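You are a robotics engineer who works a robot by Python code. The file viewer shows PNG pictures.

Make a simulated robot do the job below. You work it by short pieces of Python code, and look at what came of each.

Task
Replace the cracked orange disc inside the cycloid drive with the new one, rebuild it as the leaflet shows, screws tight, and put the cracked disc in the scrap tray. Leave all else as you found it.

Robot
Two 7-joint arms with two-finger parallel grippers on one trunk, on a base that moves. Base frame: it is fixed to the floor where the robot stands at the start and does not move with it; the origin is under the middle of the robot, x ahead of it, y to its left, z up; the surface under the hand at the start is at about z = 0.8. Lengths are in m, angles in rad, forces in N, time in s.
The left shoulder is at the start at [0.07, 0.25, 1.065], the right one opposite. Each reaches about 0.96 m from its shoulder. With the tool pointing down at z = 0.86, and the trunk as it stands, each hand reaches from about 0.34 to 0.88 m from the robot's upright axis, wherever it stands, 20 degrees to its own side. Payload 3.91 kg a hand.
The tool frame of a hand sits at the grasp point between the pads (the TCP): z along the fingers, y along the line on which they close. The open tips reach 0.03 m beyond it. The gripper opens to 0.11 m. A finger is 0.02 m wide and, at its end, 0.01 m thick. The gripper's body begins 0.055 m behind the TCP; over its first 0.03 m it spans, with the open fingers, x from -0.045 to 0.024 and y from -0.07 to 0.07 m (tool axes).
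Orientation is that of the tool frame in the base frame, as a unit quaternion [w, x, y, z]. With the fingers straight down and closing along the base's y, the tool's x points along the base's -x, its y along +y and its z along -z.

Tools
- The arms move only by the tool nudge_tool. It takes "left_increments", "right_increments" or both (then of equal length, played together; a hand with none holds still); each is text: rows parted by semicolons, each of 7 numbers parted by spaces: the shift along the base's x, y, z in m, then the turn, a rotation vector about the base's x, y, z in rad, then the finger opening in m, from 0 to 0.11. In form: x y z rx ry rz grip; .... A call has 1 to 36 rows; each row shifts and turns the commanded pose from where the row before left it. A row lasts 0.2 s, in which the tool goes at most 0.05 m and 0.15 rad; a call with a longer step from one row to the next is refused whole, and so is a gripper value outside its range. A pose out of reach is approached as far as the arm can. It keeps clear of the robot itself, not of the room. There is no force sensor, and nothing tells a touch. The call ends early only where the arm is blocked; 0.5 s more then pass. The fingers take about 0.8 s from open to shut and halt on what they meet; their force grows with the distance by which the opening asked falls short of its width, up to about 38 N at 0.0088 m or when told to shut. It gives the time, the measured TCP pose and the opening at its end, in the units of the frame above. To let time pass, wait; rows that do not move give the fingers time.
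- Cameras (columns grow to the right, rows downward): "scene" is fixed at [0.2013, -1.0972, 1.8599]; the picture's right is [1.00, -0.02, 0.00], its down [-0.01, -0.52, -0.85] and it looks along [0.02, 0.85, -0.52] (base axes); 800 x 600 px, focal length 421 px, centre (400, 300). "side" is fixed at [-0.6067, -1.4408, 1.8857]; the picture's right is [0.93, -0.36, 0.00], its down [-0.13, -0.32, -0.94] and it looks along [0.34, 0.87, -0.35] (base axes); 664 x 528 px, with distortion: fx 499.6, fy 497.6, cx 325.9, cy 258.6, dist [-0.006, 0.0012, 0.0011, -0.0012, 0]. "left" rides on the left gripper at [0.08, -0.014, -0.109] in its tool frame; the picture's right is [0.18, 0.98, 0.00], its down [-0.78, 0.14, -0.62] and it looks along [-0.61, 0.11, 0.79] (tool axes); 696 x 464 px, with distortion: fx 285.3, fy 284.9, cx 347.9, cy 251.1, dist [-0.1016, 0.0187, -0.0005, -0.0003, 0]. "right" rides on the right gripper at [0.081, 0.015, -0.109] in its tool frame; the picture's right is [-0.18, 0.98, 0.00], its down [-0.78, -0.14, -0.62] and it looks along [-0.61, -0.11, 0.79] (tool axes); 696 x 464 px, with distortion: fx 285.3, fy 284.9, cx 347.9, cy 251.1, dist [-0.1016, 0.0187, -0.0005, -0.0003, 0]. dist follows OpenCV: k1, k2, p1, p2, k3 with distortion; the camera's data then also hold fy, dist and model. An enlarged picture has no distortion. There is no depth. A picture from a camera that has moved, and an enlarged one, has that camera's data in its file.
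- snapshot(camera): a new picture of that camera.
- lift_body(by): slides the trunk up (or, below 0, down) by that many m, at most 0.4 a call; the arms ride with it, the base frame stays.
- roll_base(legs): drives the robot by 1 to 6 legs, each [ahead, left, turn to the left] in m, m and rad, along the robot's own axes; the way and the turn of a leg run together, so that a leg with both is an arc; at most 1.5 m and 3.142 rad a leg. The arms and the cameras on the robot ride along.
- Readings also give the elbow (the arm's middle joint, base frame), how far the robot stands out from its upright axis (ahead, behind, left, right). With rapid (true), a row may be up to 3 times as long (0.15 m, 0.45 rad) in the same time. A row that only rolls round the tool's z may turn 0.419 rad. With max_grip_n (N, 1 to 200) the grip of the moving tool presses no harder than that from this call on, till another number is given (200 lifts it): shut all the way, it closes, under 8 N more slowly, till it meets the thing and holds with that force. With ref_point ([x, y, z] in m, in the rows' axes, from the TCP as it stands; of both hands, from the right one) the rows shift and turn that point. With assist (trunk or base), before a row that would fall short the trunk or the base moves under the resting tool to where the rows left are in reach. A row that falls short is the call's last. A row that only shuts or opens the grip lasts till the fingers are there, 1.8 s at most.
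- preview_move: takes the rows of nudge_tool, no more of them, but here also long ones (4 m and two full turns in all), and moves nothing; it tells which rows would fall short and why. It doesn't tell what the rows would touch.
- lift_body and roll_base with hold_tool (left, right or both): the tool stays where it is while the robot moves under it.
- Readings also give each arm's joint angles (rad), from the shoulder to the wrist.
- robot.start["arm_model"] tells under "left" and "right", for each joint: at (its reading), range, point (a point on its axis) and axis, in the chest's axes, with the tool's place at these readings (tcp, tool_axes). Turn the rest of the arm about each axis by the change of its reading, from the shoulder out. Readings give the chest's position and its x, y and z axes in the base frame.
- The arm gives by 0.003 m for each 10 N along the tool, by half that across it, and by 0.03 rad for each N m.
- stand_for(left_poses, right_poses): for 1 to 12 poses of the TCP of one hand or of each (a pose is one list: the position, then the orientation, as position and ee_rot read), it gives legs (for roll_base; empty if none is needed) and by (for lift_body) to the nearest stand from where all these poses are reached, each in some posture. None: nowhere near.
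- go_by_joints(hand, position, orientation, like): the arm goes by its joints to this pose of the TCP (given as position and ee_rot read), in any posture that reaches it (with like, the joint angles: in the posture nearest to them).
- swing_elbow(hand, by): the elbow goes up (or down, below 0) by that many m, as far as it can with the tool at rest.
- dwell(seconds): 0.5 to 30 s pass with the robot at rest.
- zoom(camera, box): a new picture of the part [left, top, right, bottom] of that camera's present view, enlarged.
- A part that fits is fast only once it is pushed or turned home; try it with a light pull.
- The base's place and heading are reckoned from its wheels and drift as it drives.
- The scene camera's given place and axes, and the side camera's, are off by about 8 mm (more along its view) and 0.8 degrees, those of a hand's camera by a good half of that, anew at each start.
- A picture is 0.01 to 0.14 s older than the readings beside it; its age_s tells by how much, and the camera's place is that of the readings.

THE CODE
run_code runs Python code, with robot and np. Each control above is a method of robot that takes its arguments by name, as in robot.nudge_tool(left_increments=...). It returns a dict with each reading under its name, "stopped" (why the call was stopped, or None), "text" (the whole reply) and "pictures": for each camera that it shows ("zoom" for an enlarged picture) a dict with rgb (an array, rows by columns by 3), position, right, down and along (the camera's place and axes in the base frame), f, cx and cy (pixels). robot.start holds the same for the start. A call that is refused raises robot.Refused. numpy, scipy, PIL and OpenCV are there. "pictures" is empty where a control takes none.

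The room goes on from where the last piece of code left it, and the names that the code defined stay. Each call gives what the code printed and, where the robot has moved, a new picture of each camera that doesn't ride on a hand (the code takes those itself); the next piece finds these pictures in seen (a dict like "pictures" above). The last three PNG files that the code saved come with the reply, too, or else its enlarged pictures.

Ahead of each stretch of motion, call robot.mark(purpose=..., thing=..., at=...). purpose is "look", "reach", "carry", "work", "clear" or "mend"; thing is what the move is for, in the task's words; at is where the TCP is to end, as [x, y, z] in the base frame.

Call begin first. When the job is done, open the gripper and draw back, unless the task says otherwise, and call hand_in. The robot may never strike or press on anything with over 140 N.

Request:
begin()

```text
The code runs in /workdir/runs/start0.
t: 0.0
left_position: [0.5426, 0.3013, 0.9943]
left_ee_rot: [-0.001, 0.0, 1.0, 0.0]
left_opening: 0.1102
left_joint angles: [1.386, 0.918, -0.993, 1.885, 1.592, -2.011, 0.937]
left_elbow: [0.3259, 0.5572, 1.0302]
right_position: [0.4851, -0.1231, 1.092]
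right_ee_rot: [-0.001, 0.0, 1.0, -0.001]
right_opening: 0.1103
right_joint angles: [1.707, 0.565, -1.131, 1.895, -1.278, 2.011, -1.719]
right_elbow: [0.4128, -0.4491, 1.1188]
trunk travel left (down, up): [-0.5, 0.44]
robot x, y, heading: [0.0002, 0.0016, 0.002]
stands out: [0.599, 0.29, 0.643, 0.528]
chest position: [0.0042, 0.0004, 1.0657]
chest axes: [[1.0, 0.0, -0.0039], [0.0, 1.0, -0.0006], [0.0039, 0.0006, 1.0]]
at 0 s; pictures: scene, side
```

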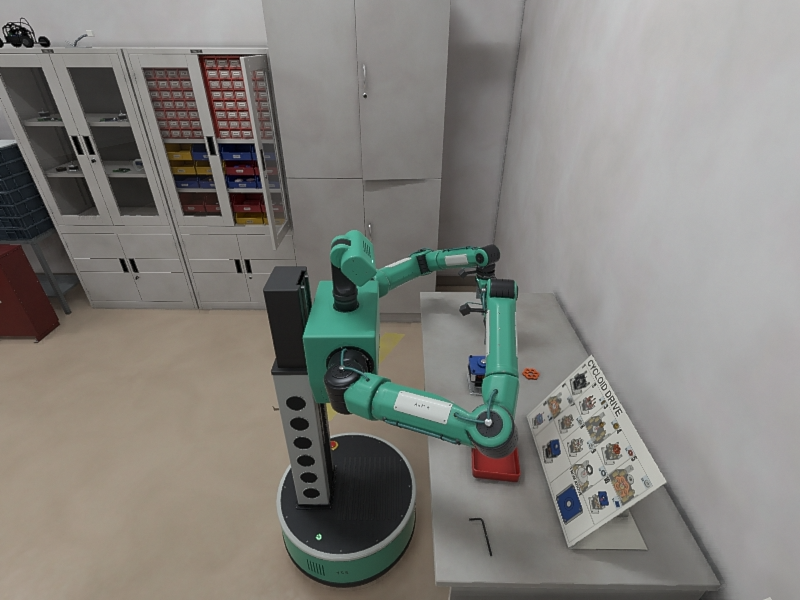

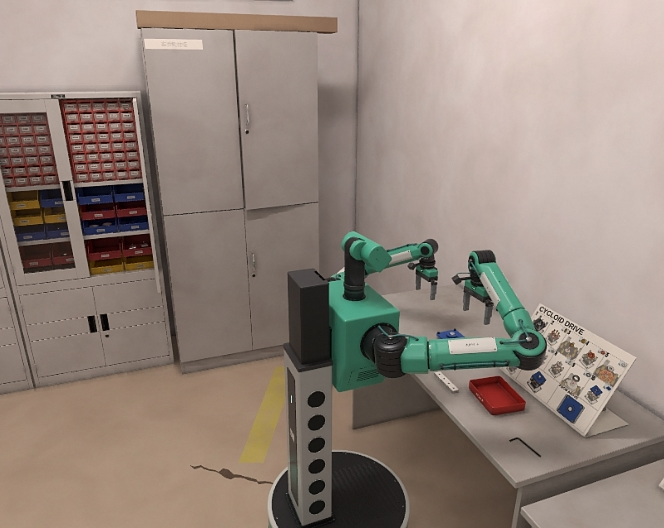

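```python
from PIL import Image
import cv2
print(robot.start.keys())
def save(p,name):
    Image.fromarray(p['rgb']).save(name)
r=robot.zoom(camera='scene',box=[515,345,675,555]); p=r['pictures']['zoom']; print({k:v for k,v in p.items() if k!='rgb'},p['rgb'].shape); save(p,'a.png')
r=robot.snapshot(camera='left'); pl=r['pictures']['left']; save(pl,'b.png');print({k:v for k,v in pl.items() if k!='rgb'})
r=robot.snapshot(camera='right'); pr=r['pictures']['right']; save(pr,'c.png');print({k:v for k,v in pr.items() if k!='rgb'})
print(robot.start['arm_model'])
```

```text
dict_keys(['stopped', 'text', 't', 'left_position', 'left_ee_rot', 'left_opening', 'left_joint angles', 'left_elbow', 'right_position', 'right_ee_rot', 'right_opening', 'right_joint angles', 'right_elbow', 'trunk travel left (down, up)', 'robot x, y, heading', 'stands out', 'chest position', 'chest axes', 'pictures', 'arm_model'])
{'position': array([ 0.2013, -1.0972,  1.8599]), 'right': array([ 0.9998, -0.0182,  0.    ]), 'down': array([-0.0095, -0.522 , -0.8529]), 'along': array([ 0.0155,  0.8527, -0.5221]), 'f': 1202.4, 'cx': -157.1, 'cy': -128.6, 'age_s': 0.053} (600, 800, 3)
{'position': array([0.4616, 0.2861, 1.1029]), 'right': array([-1.770e-01,  9.842e-01, -7.000e-04]), 'down': array([0.7764, 0.1401, 0.6145]), 'along': array([ 0.6049,  0.1082, -0.7889]), 'f': 285.3, 'cx': 347.9, 'cy': 251.1, 'fy': 284.9, 'dist': array([-0.1016,  0.0187, -0.0005, -0.0003,  0.    ]), 'model': 'radial', 'age_s': 0.047}
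{'position': array([ 0.4035, -0.1073,  1.2009]), 'right': array([ 1.809e-01,  9.835e-01, -5.000e-04]), 'down': array([ 0.7757, -0.1424,  0.6148]), 'along': array([ 0.6046, -0.1115, -0.7887]), 'f': 285.3, 'cx': 347.9, 'cy': 251.1, 'fy': 284.9, 'dist': array([-0.1016,  0.0187, -0.0005, -0.0003,  0.    ]), 'model': 'radial', 'age_s': 0.029}
{'left': {'at': [1.38527, 0.91874, -0.99379, 1.88496, 1.59174, -2.01097, 0.93759], 'range': [[-1.15192, 2.96706], [-0.40143, 2.56563], [-2.56563, 2.56563], [0.03491, 2.51327], [-2.86234, 2.86234], [-2.00713, 2.00713], [-3.00197, 3.00197]], 'point': [[0.0658, 0.1737, 0.0007], [0.0658, 0.2493, 0.0007], [0.1375, 0.3447, -0.0124], [0.3196, 0.5571, -0.0346], [0.3987, 0.4827, 0.0167], [0.5327, 0.2992, 0.1247], [0.533, 0.2992, 0.0697]], 'axis': [[0.0, -1.0, -0.0006], [0.1807, -0.0006, 0.9835], [-0.5968, -0.7949, 0.1092], [0.275, -0.3304, -0.9029], [-0.5325, 0.7296, -0.4292], [-0.8061, -0.5917, -0.0058], [-0.0067, -0.0007, 1.0]], 'slides': [False, False, False, False, False, False, False], 'tcp': [0.5339, 0.2993, -0.0653], 'tool_axes': [[-1.0, 0.0001, -0.0067], [0.0001, 1.0, 0.0007], [0.0067, 0.0007, -1.0]]}, 'right': {'at': [1.70763, 0.56584, -1.13097, 1.89578, -1.27688, 2.01027, -1.71932], 'range': [[-1.15192, 2.96706], [-0.40143, 2.56563], [-2.56563, 2.56563], [0.03491, 2.51327], [-2.86234, 2.86234], [-2.00713, 2.00713], [-3.00197, 3.00197]], 'point': [[0.0658, -0.1751, 0.0005], [0.0658, -0.2507, 0.0004], [0.1661, -0.315, 0.0146], [0.4086, -0.4498, 0.0575], [0.4427, -0.3492, 0.1134], [0.4758, -0.1241, 0.2207], [0.4762, -0.124, 0.1657]], 'axis': [[0.0, -1.0, -0.0006], [0.1403, 0.0006, -0.9901], [0.8358, -0.5361, 0.1181], [-0.3529, -0.36, 0.8636], [0.1316, 0.8948, 0.4267], [-0.9889, 0.1487, -0.0067], [0.0069, 0.0004, -1.0]], 'slides': [False, False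, False, False, False, False, False], 'tcp': [0.4771, -0.124, 0.0307], 'tool_axes': [[-1.0, 0.0007, -0.0069], [0.0007, 1.0, 0.0004], [0.0069, 0.0004, -1.0]]}}
at 0 s; pictures: a.png, b.png, c.png
```

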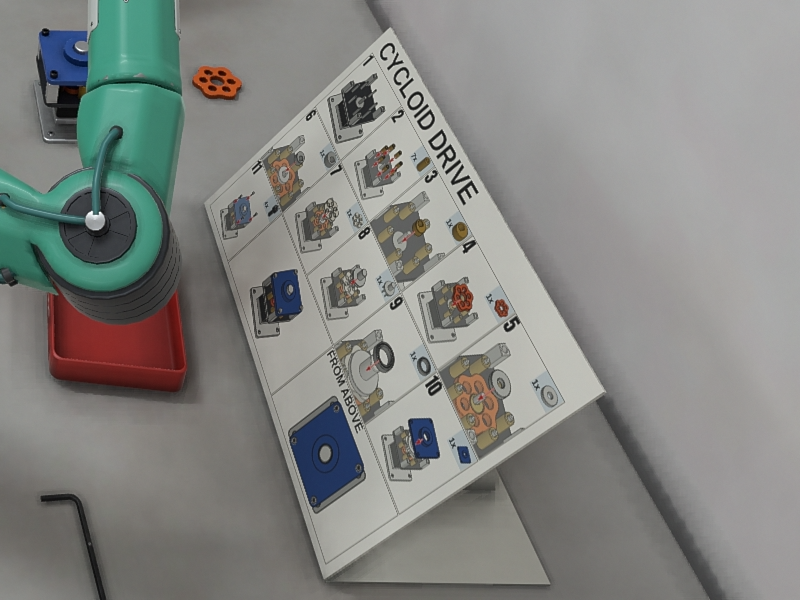

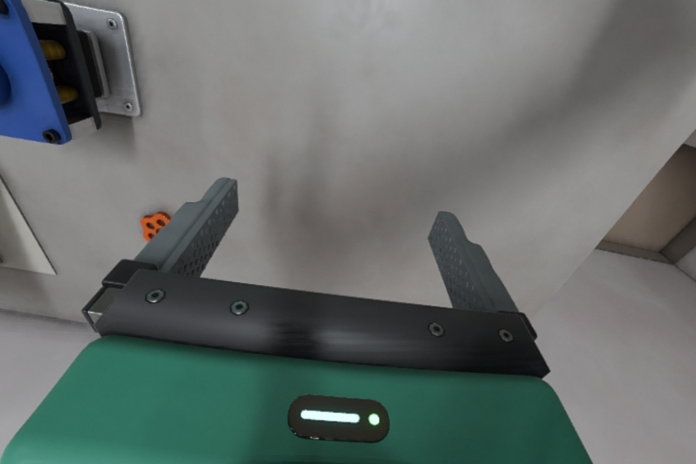

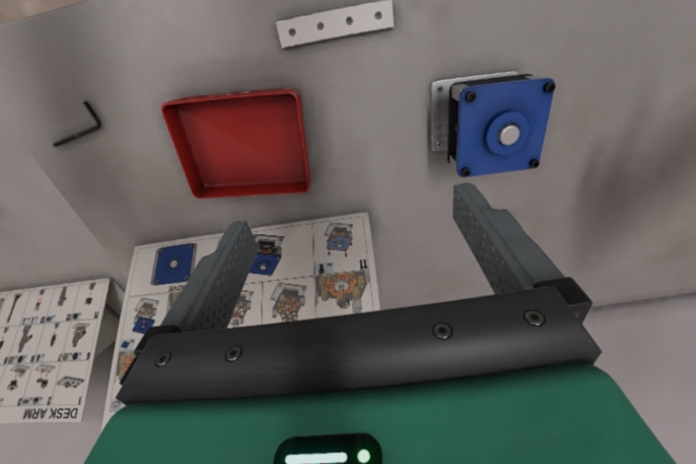

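```python
def zoom(cam,box):
    return robot.zoom(camera=cam,box=list(box))['pictures']['zoom']
def ray(p,u,v):
    d=p['along']+p['right']*(u-p['cx'])/p['f']+p['down']*(v-p['cy'])/p.get('fy',p['f'])
    if 'dist' in p and p['dist'] is not None:
        K=np.array([[p['f'],0,p['cx']],[0,p.get('fy',p['f']),p['cy']],[0,0,1]])
        x=cv2.undistortPointsIter(np.array([[[u,v]]],float),K,np.array(p['dist'],float),None,None,(3,100,1e-10))[0,0]
        d=p['along']+p['right']*x[0]+p['down']*x[1]
    return d/np.linalg.norm(d)
def proj(p,X):
    X=np.atleast_2d(X)-p['position']
    c=np.stack([X@p['right'],X@p['down'],X@p['along']],1)
    K=np.array([[p['f'],0,p['cx']],[0,p.get('fy',p['f']),p['cy']],[0,0,1]])
    d=np.array(p['dist'],float) if p.get('dist') is not None else np.zeros(5)
    return cv2.projectPoints(c,np.zeros(3),np.zeros(3),K,d)[0][:,0]
def onz(p,u,v,z):
    d=ray(p,u,v); return p['position']+d*(z-p['position'][2])/d[2]
def tri(obs):
    A=np.zeros((3,3));b=np.zeros(3)
    for p,u,v in obs:
        d=ray(p,u,v);M=np.eye(3)-np.outer(d,d);A+=M;b+=M@p['position']
    X=np.linalg.solve(A,b)
    return X,[np.linalg.norm(np.cross(X-p['position'],ray(p,u,v))) for p,u,v in obs]
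# mosaics
def mosaic(cam,box,w,h,scale=6):
    x0,y0,x1,y1=box
    out=[]
    for y in np.arange(y0,y1,h):
        for x in np.arange(x0,x1,w):
            out.append(zoom(cam,[int(x),int(y),int(x+w),int(y+h)]))
    return out
ms=mosaic('scene',[520,350,680,560],80,60)
print(len(ms),ms[0]['f'],ms[0]['rgb'].shape)
z0=p
corn=[(391,28),(606,397),(326,580),(205,204)]
dirs=[ray(z0,*c) for c in corn]
sc=robot.start['pictures']['scene']
def tonorm(p,d): return np.array([d@p['right']/(d@p['along']),d@p['down']/(d@p['along'])])
W,H=2400,1700
def rectify(ms,dirs,W,H):
    out=np.zeros((H,W,3),np.uint8)
    for m in ms:
        src=np.float32([tonorm(m,d)*m['f']+[m['cx'],m['cy']] for d in dirs])
        Hm=cv2.getPerspectiveTransform(src,np.float32([[0,0],[W,0],[W,H],[0,H]]))
        w=cv2.warpPerspective(m['rgb'],Hm,(W,H),flags=cv2.INTER_CUBIC)
        mk=cv2.warpPerspective(np.full(m['rgb'].shape[:2],255,np.uint8),Hm,(W,H))>254
        out[mk]=w[mk]
    return out
leaf=rectify(ms,dirs,W,H)
Image.fromarray(leaf).resize((1500,1062)).save('a.png')
```

```text
8 4208.5 (600, 800, 3)
at 0 s; pictures: a.png
```

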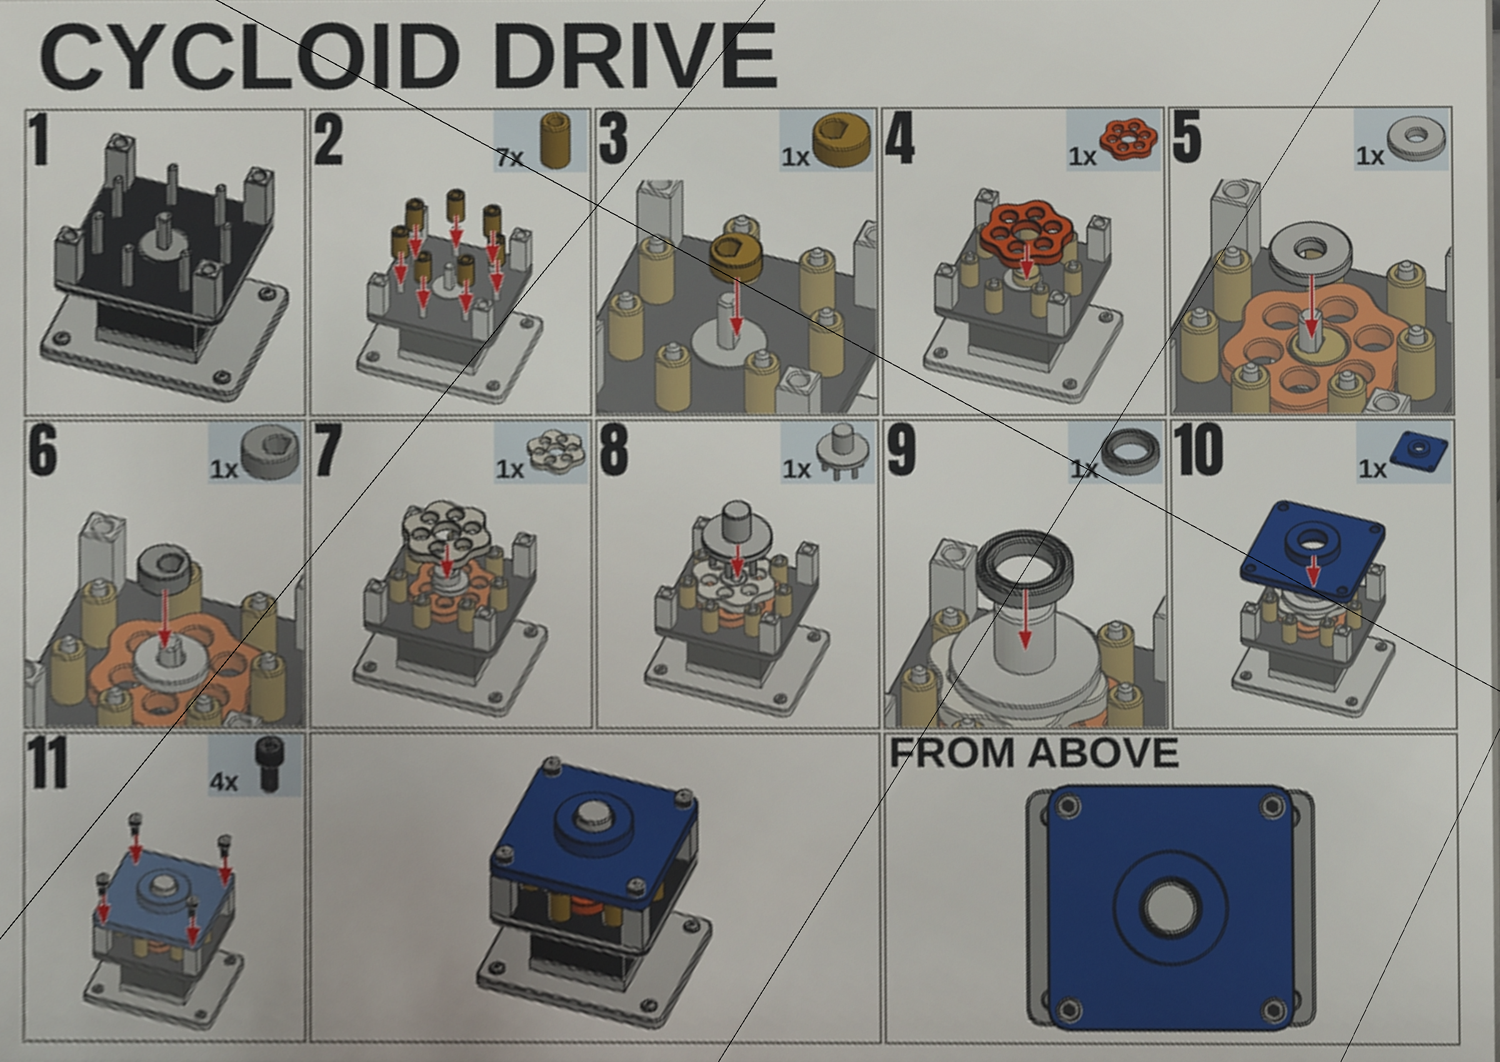

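```python
Image.fromarray(leaf[160:680,940:2360]).resize((1846,676),Image.LANCZOS).save('a.png')
Image.fromarray(leaf[660:1180,20:1420]).resize((1820,676),Image.LANCZOS).save('b.png')
Image.fromarray(leaf[660:1700,1380:2400]).resize((1224,1248),Image.LANCZOS).save('c.png')
```

```text
at 0 s; pictures: a.png, b.png, c.png
```

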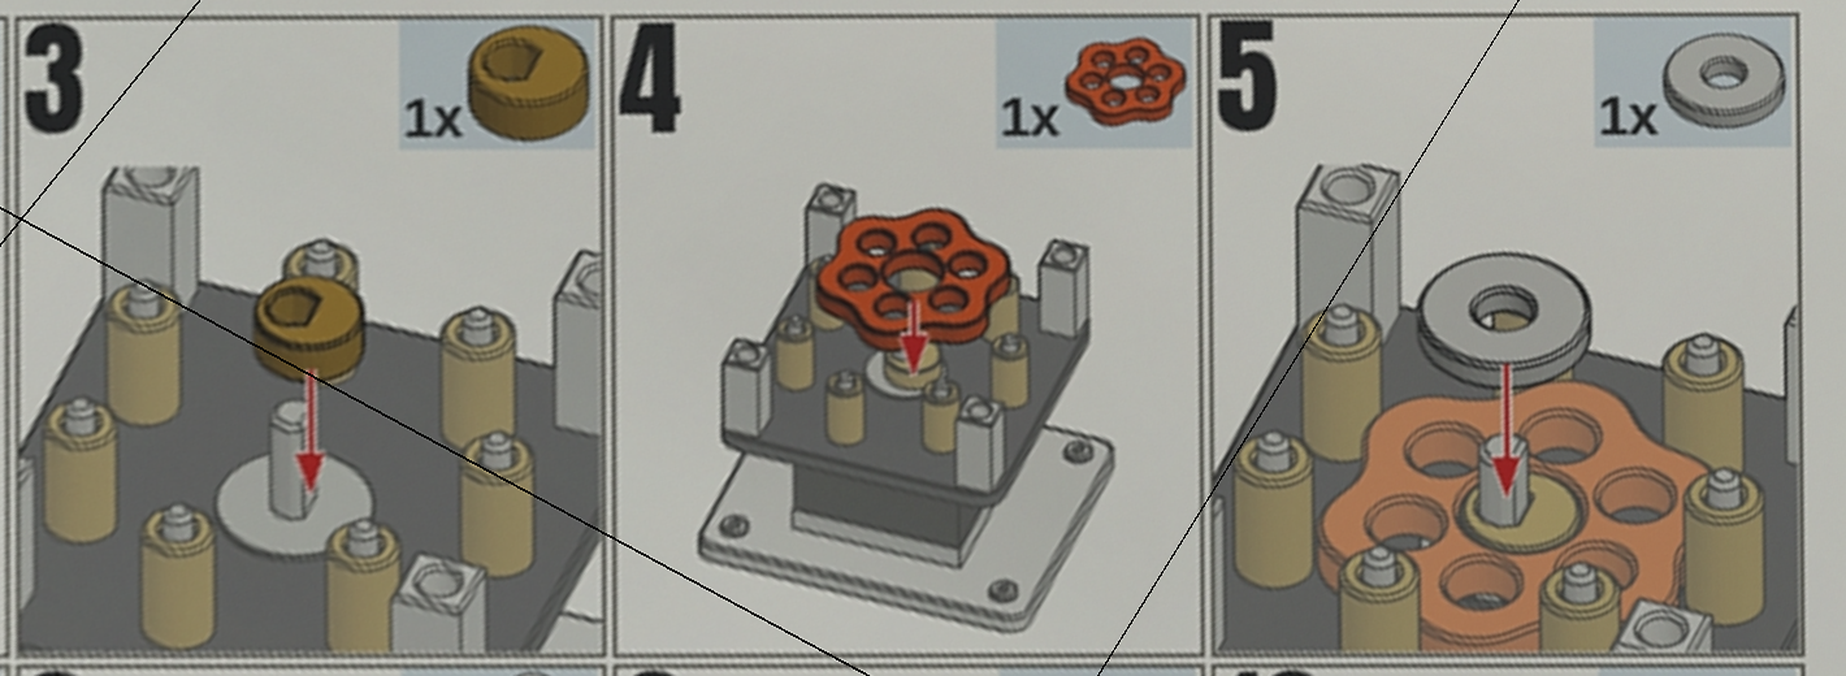

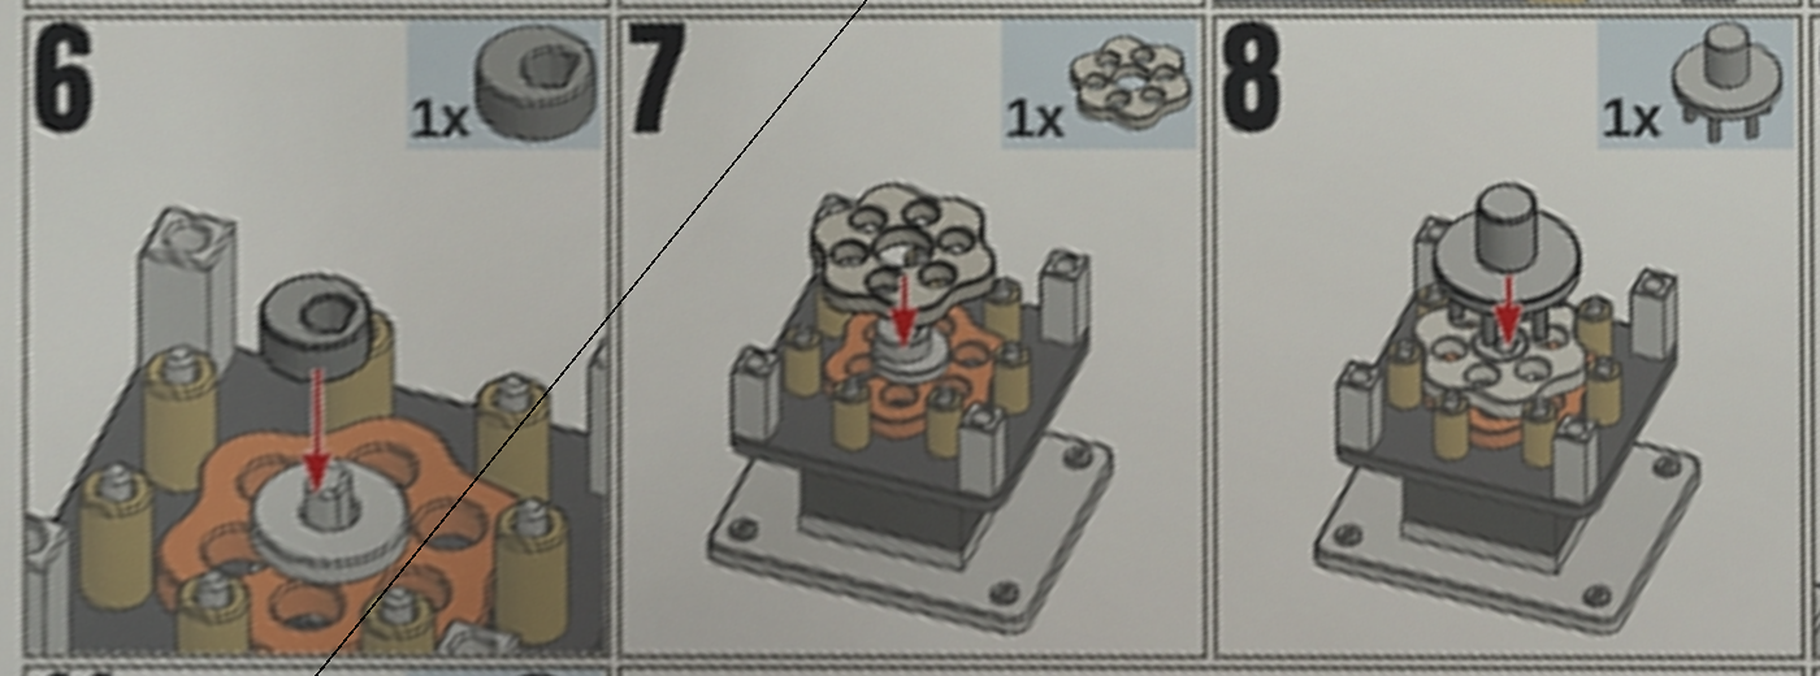

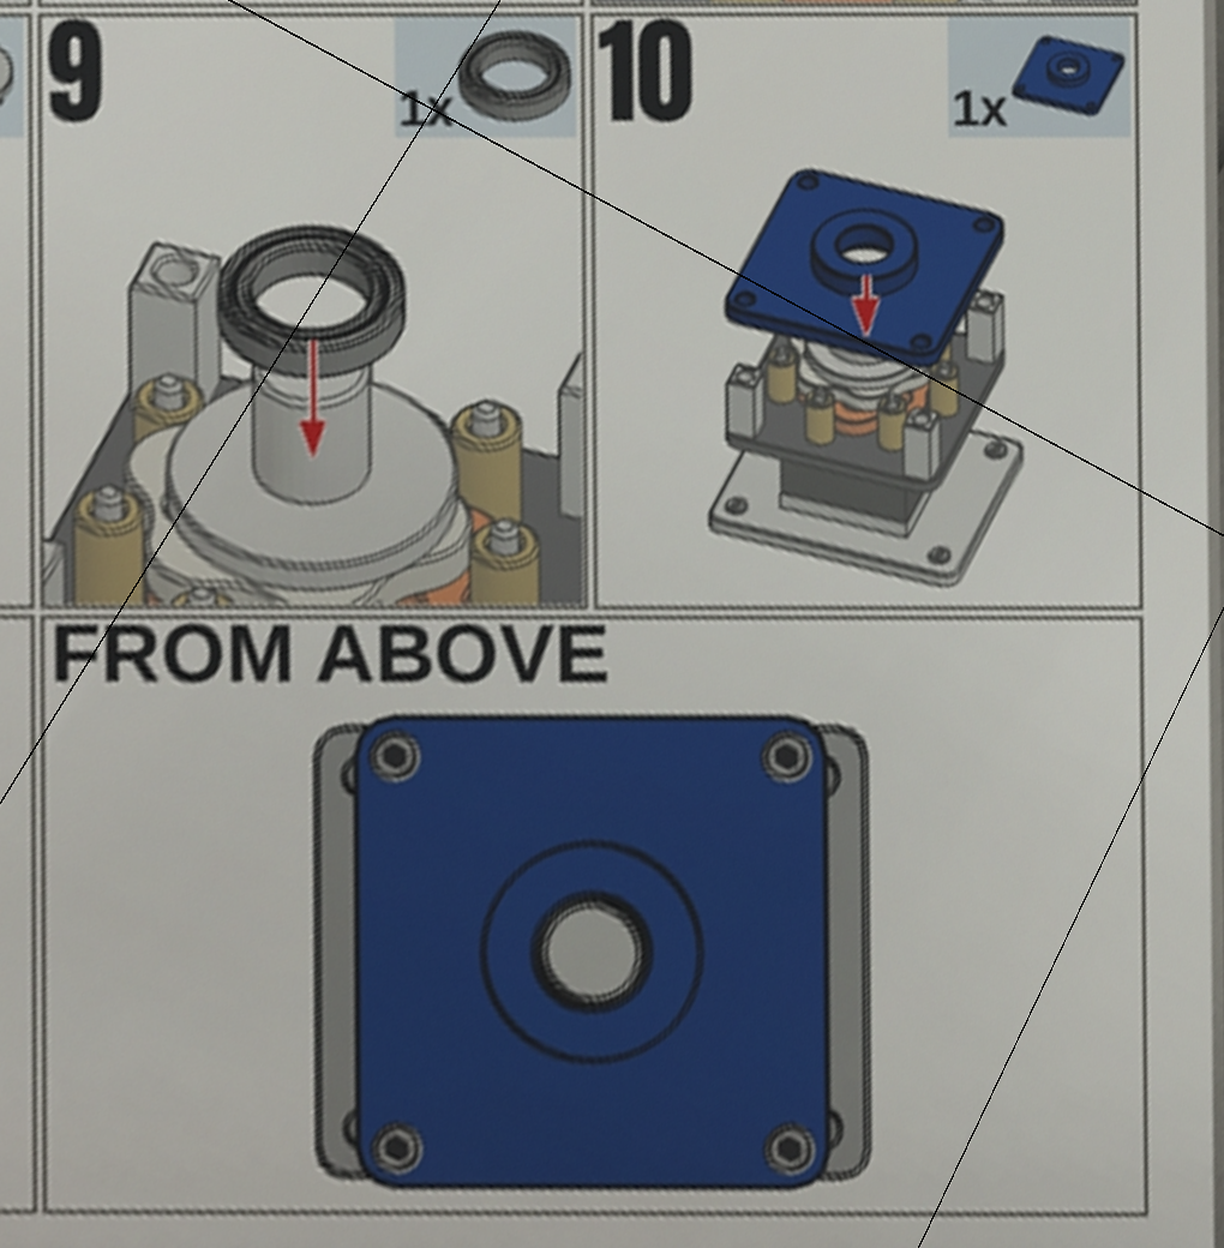

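```python
R0d=zoom('right',[410,55,580,185]); save(R0d,'a.png')
R0r=zoom('right',[260,0,410,100]); save(R0r,'b.png')
R0k=zoom('right',[30,80,130,155]); save(R0k,'c.png')
for q in (R0d,R0r,R0k): print({k:v for k,v in q.items() if k!='rgb'},q['rgb'].shape)
```

```text
{'position': array([ 0.4035, -0.1073,  1.2009]), 'right': array([ 1.809e-01,  9.835e-01, -5.000e-04]), 'down': array([ 0.7757, -0.1424,  0.6148]), 'along': array([ 0.6046, -0.1115, -0.7887]), 'f': 859.4, 'cx': -137.9, 'cy': 661.1, 'age_s': 0.029} (460, 696, 3)
{'position': array([ 0.4035, -0.1073,  1.2009]), 'right': array([ 1.809e-01,  9.835e-01, -5.000e-04]), 'down': array([ 0.7757, -0.1424,  0.6148]), 'along': array([ 0.6046, -0.1115, -0.7887]), 'f': 1104.7, 'cx': 402.7, 'cy': 1062.4, 'age_s': 0.029} (460, 696, 3)
{'position': array([ 0.4035, -0.1073,  1.2009]), 'right': array([ 1.809e-01,  9.835e-01, -5.000e-04]), 'down': array([ 0.7757, -0.1424,  0.6148]), 'along': array([ 0.6046, -0.1115, -0.7887]), 'f': 1406.4, 'cx': 1823.9, 'cy': 968.4, 'age_s': 0.029} (460, 696, 3)
at 0 s; pictures: a.png, b.png, c.png
```

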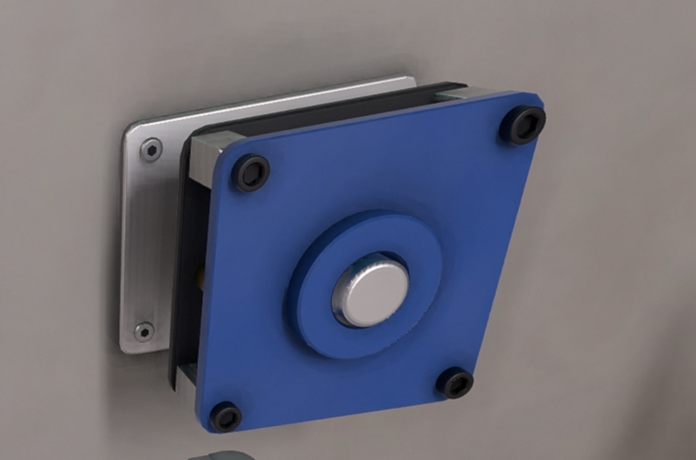

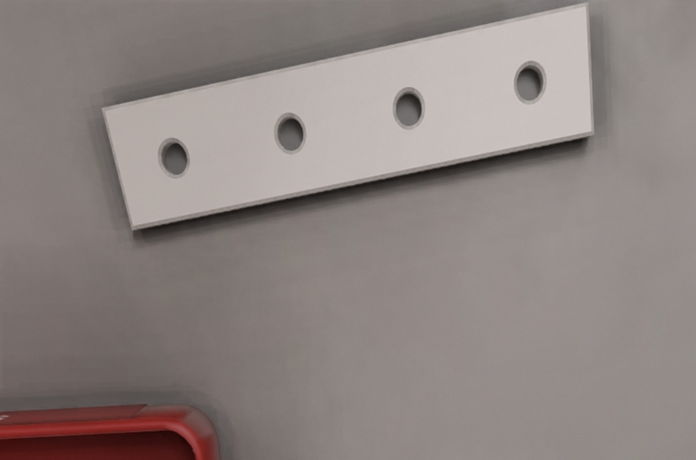

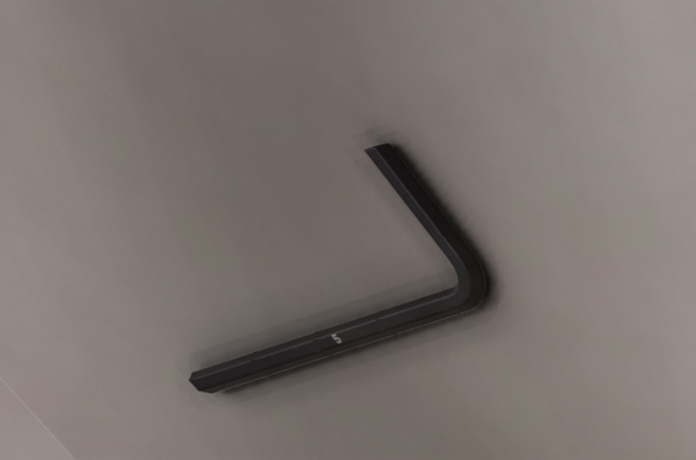

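```python
S0d=zoom('scene',[455,345,545,405]); save(S0d,'a.png')
S0k=zoom('scene',[440,500,530,568]); save(S0k,'b.png')
L0d=zoom('left',[0,0,220,160]); save(L0d,'c.png')
```

```text
at 0 s; pictures: a.png, b.png, c.png
```

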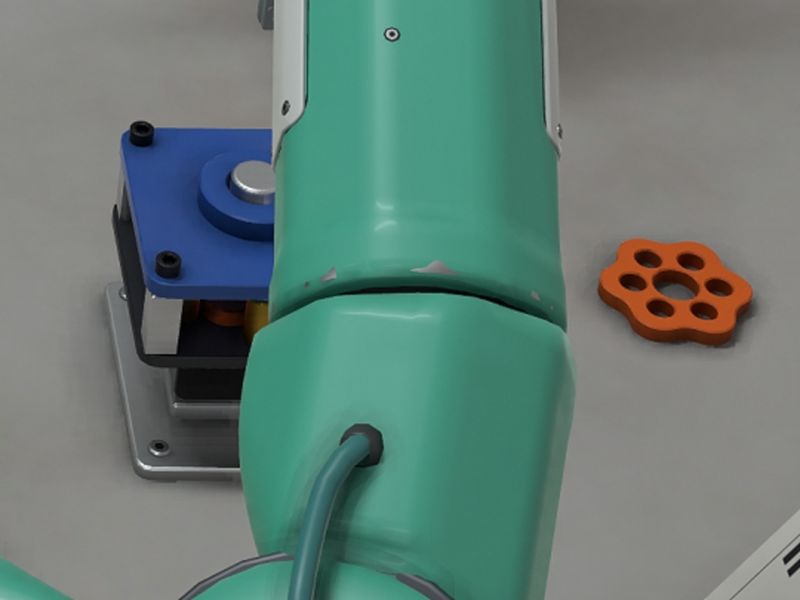

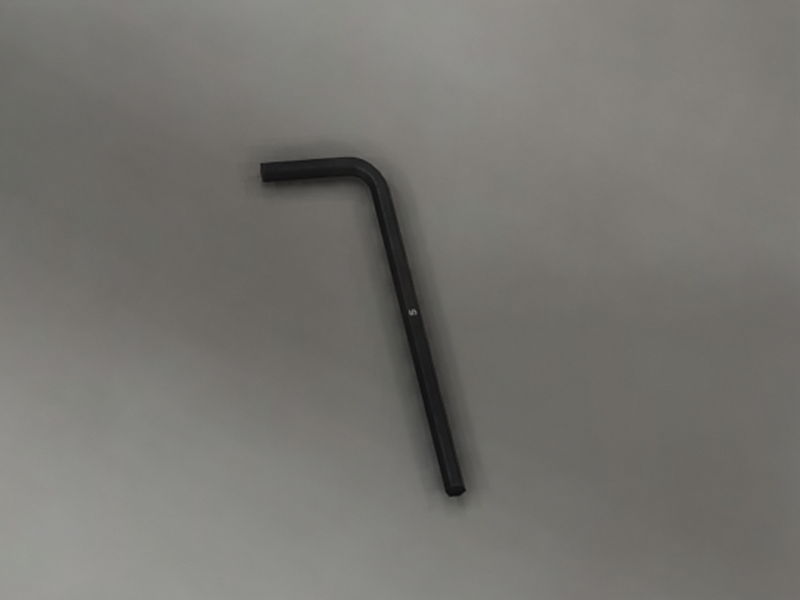

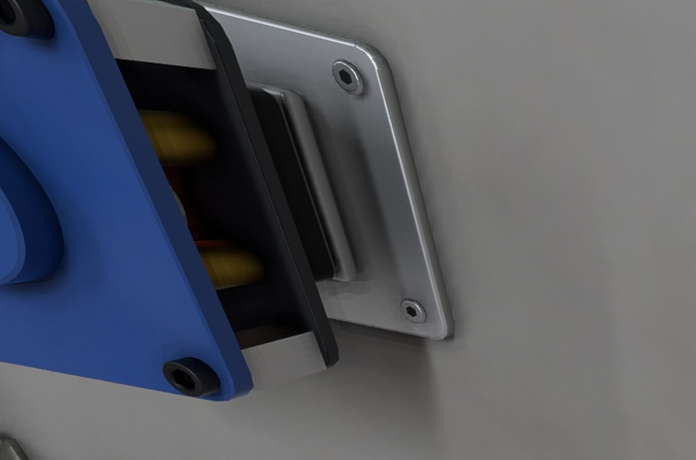

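```python
D0=zoom('side',[415,315,545,420]); save(D0,'a.png')
D0k=zoom('side',[490,415,560,470]); save(D0k,'b.png')
L0n=zoom('left',[120,195,200,255]); save(L0n,'c.png')
```

```text
at 0 s; pictures: a.png, b.png, c.png
```

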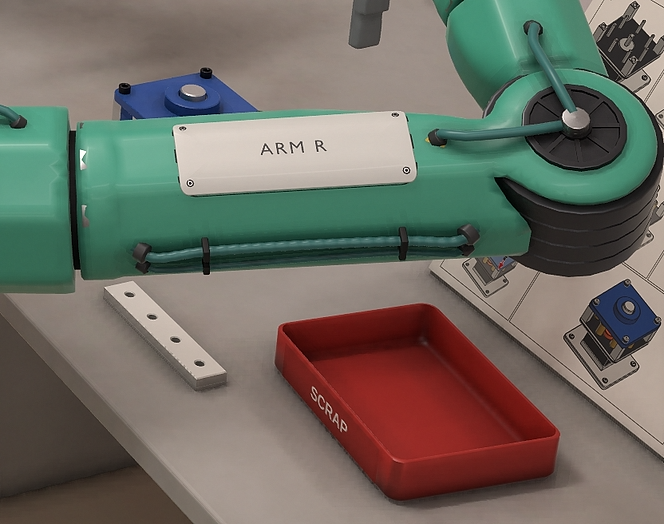

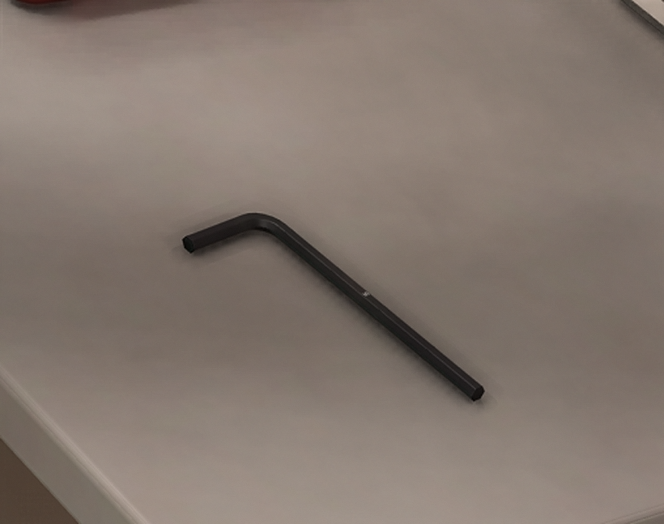

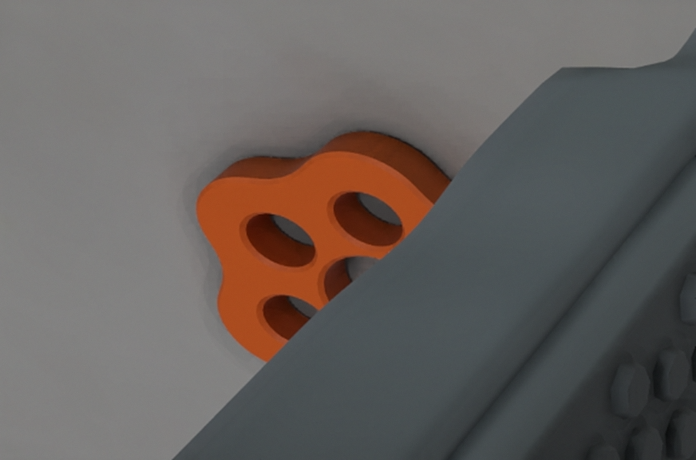

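```python
np.set_printoptions(precision=4,suppress=True,linewidth=150)
# screws (near-left = x small,y large)
print('NL',tri([(R0d,527,124),(S0d,141,128),(D0,124,86)]))
print('NR',tri([(R0d,253,172),(S0d,167,259)]))
print('FL',tri([(R0d,458,383),(L0d,183,377),(D0,207,70)]))
print('FL',tri([(R0d,458,383),(L0d,183,377)]))
print('shaft',tri([(R0d,376,294),(S0d,255,174),(D0,193,91)]))
print('base screw NR',tri([(R0d,151,150),(S0d,159,446)]))
print('key short',tri([(R0k,378,148),(S0k,263,173),(D0k,188,244)]))
print('key long',tri([(R0k,202,382),(S0k,456,491),(D0k,478,393)]))
for a,b in zip([(174,158),(290,133),(409,108),(529,83)],[(199,363),(175,339),(152,316),(130,294)]):
    print('rack',tri([(R0r,*a),(D0,*b)]))
for z in (0.89,0.9,0.91):
    print(z,[onz(R0d,*q,z) for q in [(527,124),(253,172),(458,383),(226,417),(376,294)]])
print('new',onz(S0d,676,284,0.808))
print('tray',[onz(pr,*q,0.83) for q in [(162,103),(299,89),(311,191),(195,198)]])
print('key',[onz(R0k,*q,0.803) for q in [(378,148),(483,295),(202,382)]])
```

```text
NL (array([0.4755, 0.0868, 0.8928]), [np.float64(0.0037428121437547658), np.float64(0.0045007732128234815), np.float64(0.002952294371523444)])
NR (array([0.4713, 0.0027, 0.9003]), [np.float64(0.0029989640976985496), np.float64(0.0029989640976987968)])
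FL (array([0.5487, 0.0759, 0.9001]), [np.float64(0.003814695805002663), np.float64(0.0017591875957035641), np.float64(0.003863770891008968)])
FL (array([0.5475, 0.0778, 0.9043]), [np.float64(0.0001937826967110209), np.float64(0.00019378269671084766)])
shaft (array([0.515 , 0.0471, 0.9005]), [np.float64(0.0024608331969111015), np.float64(0.00412457659617516), np.float64(0.0027166395138578815)])
base screw NR (array([ 0.4754, -0.0046,  0.8099]), [np.float64(0.002783174608503904), np.float64(0.0027831746085041176)])
key short (array([ 0.3916, -0.466 ,  0.8039]), [np.float64(0.0008391695970523372), np.float64(0.001663311544318197), np.float64(0.002203444721299051)])
key long (array([ 0.4303, -0.5562,  0.8046]), [np.float64(0.0011094240291430527), np.float64(0.0018652113589251544), np.float64(0.0026915184560472273)])
rack (array([ 0.3832, -0.1678,  0.8086]), [np.float64(0.00039872977003319347), np.float64(0.00039872977003309307)])
rack (array([ 0.3841, -0.1354,  0.8084]), [np.float64(0.0006829363569019256), np.float64(0.0006829363569019546)])
rack (array([ 0.3851, -0.1029,  0.8081]), [np.float64(0.0010641937544320942), np.float64(0.001064193754432105)])
rack (array([ 0.3862, -0.0707,  0.8077]), [np.float64(0.0014503903032469098), np.float64(0.0014503903032467744)])
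0.89 [array([0.4723, 0.0884, 0.89  ]), array([0.4705, 0.0065, 0.89  ]), array([0.5542, 0.0867, 0.89  ]), array([0.5522, 0.0041, 0.89  ]), array([0.5163, 0.0516, 0.89  ])]
0.9 [array([0.4701, 0.0821, 0.9   ]), array([0.4683, 0.0029, 0.9   ]), array([0.5494, 0.0805, 0.9   ]), array([0.5474, 0.0006, 0.9   ]), array([0.5126, 0.0465, 0.9   ])]
0.91 [array([0.4679, 0.0758, 0.91  ]), array([ 0.4662, -0.0008,  0.91  ]), array([0.5445, 0.0742, 0.91  ]), array([ 0.5426, -0.003 ,  0.91  ]), array([0.509 , 0.0414, 0.91  ])]
new [0.7115 0.0893 0.808 ]
tray [array([ 0.4185, -0.3433,  0.83  ]), array([ 0.4406, -0.1724,  0.83  ]), array([ 0.5716, -0.1917,  0.83  ]), array([ 0.5488, -0.3644,  0.83  ])]
key [array([ 0.3917, -0.468 ,  0.803 ]), array([ 0.4258, -0.4679,  0.803 ]), array([ 0.4311, -0.5592,  0.803 ])]
at 0 s; pictures: none, as the robot has not moved
```

```python
from scipy.spatial.transform import Rotation as Rot
def q2R(q): return Rot.from_quat([q[1],q[2],q[3],q[0]]).as_matrix()
def R2q(R):
    q=Rot.from_matrix(R).as_quat(); return [q[3],q[0],q[1],q[2]]
st=robot.start
print(repr(st['right_position']),repr(st['right_ee_rot']))
Rf1=zoom('right',[180,205,300,325]); Rf2=zoom('right',[430,170,550,290])
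def mark(p,pts,col=(255,0,0),r=3,img=None):
    im=p['rgb'].copy() if img is None else img
    for u,v in proj(p,pts):
        if abs(u)<1e4 and abs(v)<1e4: cv2.circle(im,(int(round(u*16)),int(round(v*16))),r*16,col,1,cv2.LINE_AA,4)
    return im
Rr=q2R(st['right_ee_rot']);Pr=np.array(st['right_position'])
pts=[Pr+Rr@np.array([x,y,z]) for x in(-.01,.01) for y in(-.055,.055,-.065,.065) for z in (0.03,0.0)]
Image.fromarray(mark(Rf1,pts)).resize((1392,920),Image.LANCZOS).save('a.png');Image.fromarray(mark(Rf2,pts)).resize((1392,920),Image.LANCZOS).save('b.png')
print(Rr.T@(pr['position']-Pr),Rr.T@pr['right'],Rr.T@pr['down'],Rr.T@pr['along'])
Rl=q2R(st['left_ee_rot']);Pl=np.array(st['left_position'])
print(Rl.T@(pl['position']-Pl),Rl.T@pl['right'],Rl.T@pl['down'],Rl.T@pl['along'])
print(robot.snapshot(camera='right').keys())
```

```text
[0.4851, -0.1231, 1.092] [-0.001, 0.0, 1.0, -0.001]
[ 0.0818  0.0156 -0.1088] [-0.1809  0.9835 -0.0018] [-0.7745 -0.1436 -0.6161] [-0.6062 -0.1099  0.7877]
[ 0.0812 -0.0152 -0.1084] [0.177  0.9842 0.0011] [-0.7752  0.1401 -0.6161] [-0.6065  0.1082  0.7877]
dict_keys(['stopped', 'text', 'taken', 'pictures'])
at 0 s; pictures: a.png, b.png
```

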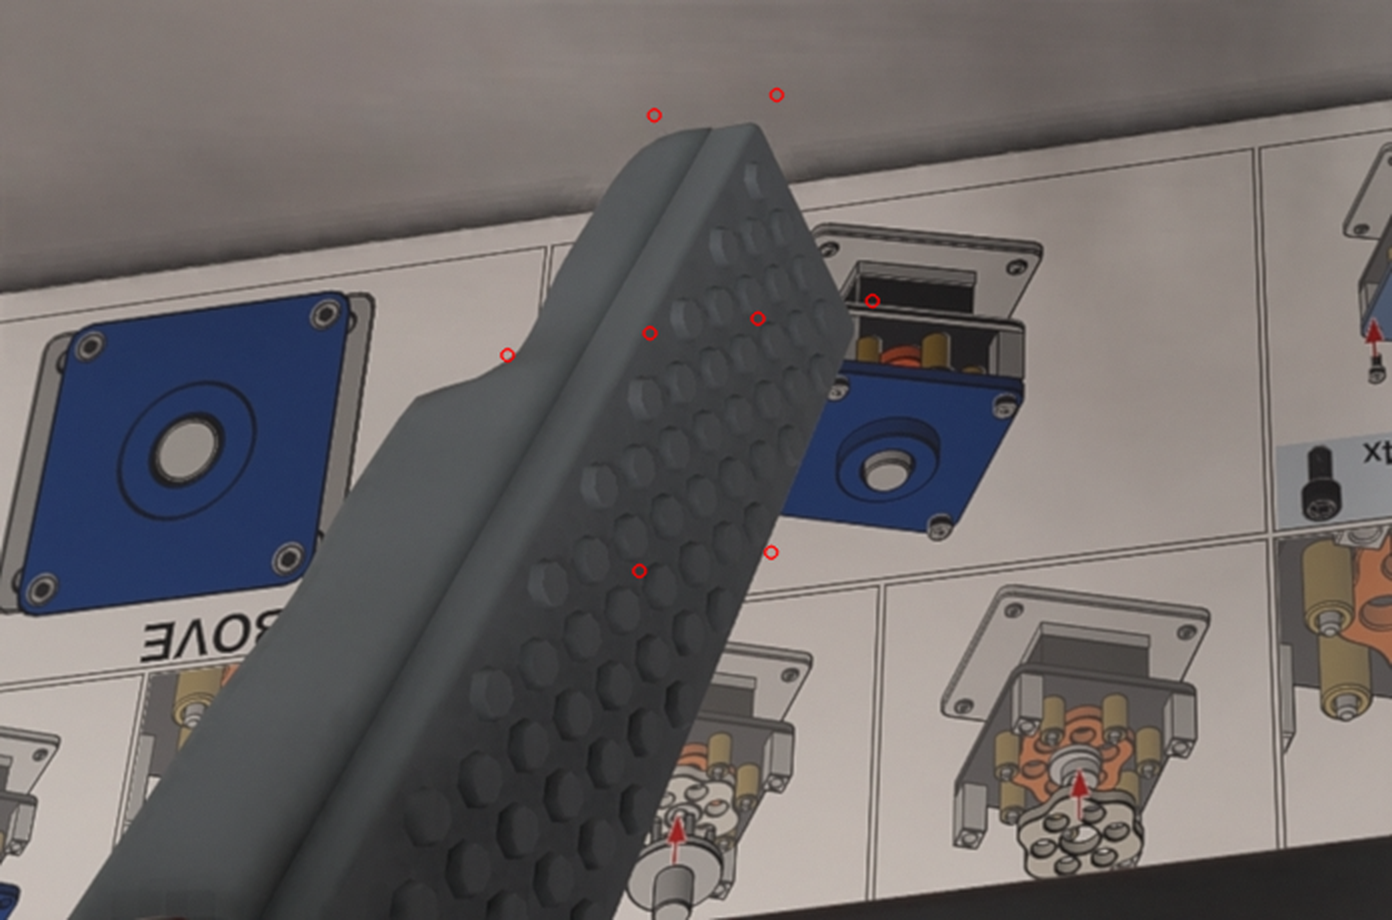

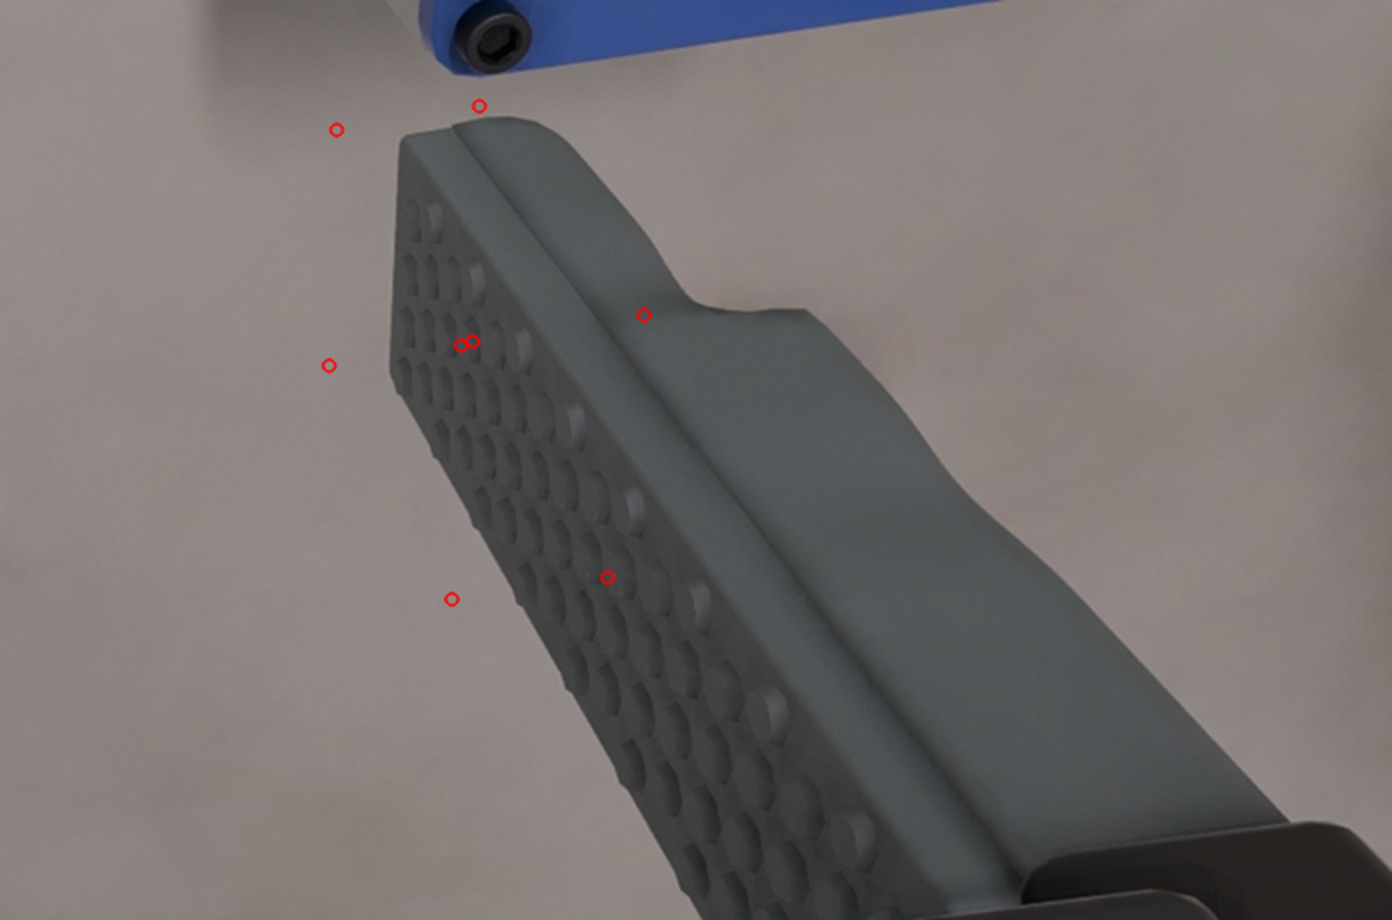

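```python
RD=np.diag([-1.,1,-1])
def Rz(a): return Rot.from_rotvec([0,0,a]).as_matrix()
def Rx(a): return Rot.from_rotvec([a,0,0]).as_matrix()
def Ry(a): return Rot.from_rotvec([0,a,0]).as_matrix()
rad=np.radians; deg=np.degrees
def down(yaw_deg): return Rz(rad(yaw_deg))@RD
CMD={h:dict(p=np.array(st[h+'_position']),R=RD.copy(),g=0.11) for h in('left','right')}
LAST=dict(st); LOG=[]
def rv(R): return Rot.from_matrix(R).as_rotvec()
def meas(h): return np.array(LAST[h+'_position']),q2R(LAST[h+'_ee_rot'])
def rows_from(h,poses):
    p,R=CMD[h]['p'].copy(),CMD[h]['R'].copy(); out=[]
    for q,S,g in poses:
        d=np.round(q-p,6); w=np.round(rv(S@R.T),6)
        out.append(list(d)+list(w)+[round(float(g),5)])
        p=p+d; R=Rot.from_rotvec(w).as_matrix()@R
    return out,p,R
def txt(rows): return '; '.join(' '.join('%.6f'%x for x in r) for r in rows)
def path(h,wps,v=0.04,w=0.13,nmin=2,ease=True,start=None,blend=0.03,n=None):
    """wps: list of (p,R,g), None keeps the value. Corners are rounded; returns one pose per row."""
    c=CMD[h] if start is None else dict(p=start[0],R=start[1],g=start[2])
    P=[c['p']];RR=[c['R']];G=[c['g']]
    for q,S,g in wps:
        P.append(P[-1] if q is None else np.array(q,float));RR.append(RR[-1] if S is None else S);G.append(G[-1] if g is None else g)
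    L=[max(np.linalg.norm(P[i+1]-P[i])/v,np.linalg.norm(rv(RR[i+1]@RR[i].T))/w,1e-6) for i in range(len(wps))]
    T=np.r_[0,np.cumsum(L)]
    def at(s):
        i=min(np.searchsorted(T,s,side='right')-1,len(L)-1); f=(s-T[i])/L[i]
        return P[i]+f*(P[i+1]-P[i]),Rot.from_rotvec(f*rv(RR[i+1]@RR[i].T)).as_matrix()@RR[i],G[i]+f*(G[i+1]-G[i])
    def atb(s):
        q,S,g=at(s)
        for i in range(1,len(L)):
            b=min(blend/v,L[i-1]/2,L[i]/2)
            if b>0 and abs(s-T[i])<b:
                t=(s-T[i]+b)/(2*b); q=(1-t)**2*at(T[i]-b)[0]+2*t*(1-t)*P[i]+t*t*at(T[i]+b)[0]
        return q,S,g
    N=max(nmin,int(np.ceil(T[-1]+(1.5 if ease else 0)))) if n is None else n
    wt=np.ones(N)
    if ease and N>=4: wt[0]=wt[-1]=0.4; wt[1]=wt[-2]=0.85
    S=np.cumsum(wt)/wt.sum()*T[-1]
    return [atb(s) for s in S]
def report(hs):
    for h in hs:
        p,R=meas(h); c=CMD[h]
        print(h,'t=%.1f'%LAST['t'],'pos',p,'err mm',np.round((p-c['p'])*1e3,1),'rot mrad',np.round(rv(R@c['R'].T)*1e3,0),'open',LAST[h+'_opening'],'q',LAST[h+'_joint angles'])
def play(left=None,right=None,quiet=False,**kw):
    global LAST
    seq={h:list(s) for h,s in (('left',left),('right',right)) if s}
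    N=max(len(s) for s in seq.values())
    for s in seq.values():
        while len(s)<N: s.append(s[-1])
    for a in range(0,N,36):
        args={};new={}
        for h,s in seq.items():
            rows,p,R=rows_from(h,s[a:a+36]); args[h+'_increments']=txt(rows); new[h]=dict(p=p,R=R,g=rows[-1][6])
        r=robot.nudge_tool(**args,**kw)
        CMD.update(new); LAST=r
        LOG.append(dict(cmd={h:dict(CMD[h]) for h in CMD},r={k:v for k,v in r.items() if k!='pictures'}))
        if r['stopped']:
            print('STOPPED',r['stopped']); print(r['text']); report(seq); raise RuntimeError('stopped')
    if not quiet: report(seq)
    return r
def prev(left=None,right=None):
    args={}
    for h,s in (('left',left),('right',right)):
        if s: args[h+'_increments']=txt(rows_from(h,s)[0])
    r=robot.preview_move(**args); print(r['text']); return r
k_b=np.array([0.4258,-0.4679,0.803]);k_e=np.array([0.4311,-0.5592,0.803])
u=(k_b-k_e)/np.linalg.norm(k_b-k_e); yawk=deg(np.arctan2(u[1],u[0]))-180; print(yawk)
kg=k_e+u*0.013
s=path('right',[([kg[0],kg[1],0.93],down(yawk),0.04)],v=0.045)
print(len(s)); r=prev(right=s+[(np.array([kg[0],kg[1],0.831]),down(yawk),0.04)]); print(r.keys())
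```

```text
-86.67768658314095
14
every row is in reach
dict_keys(['stopped', 'text', 'every row is in reach', 'pictures'])
at 0 s; pictures: scene, side
```

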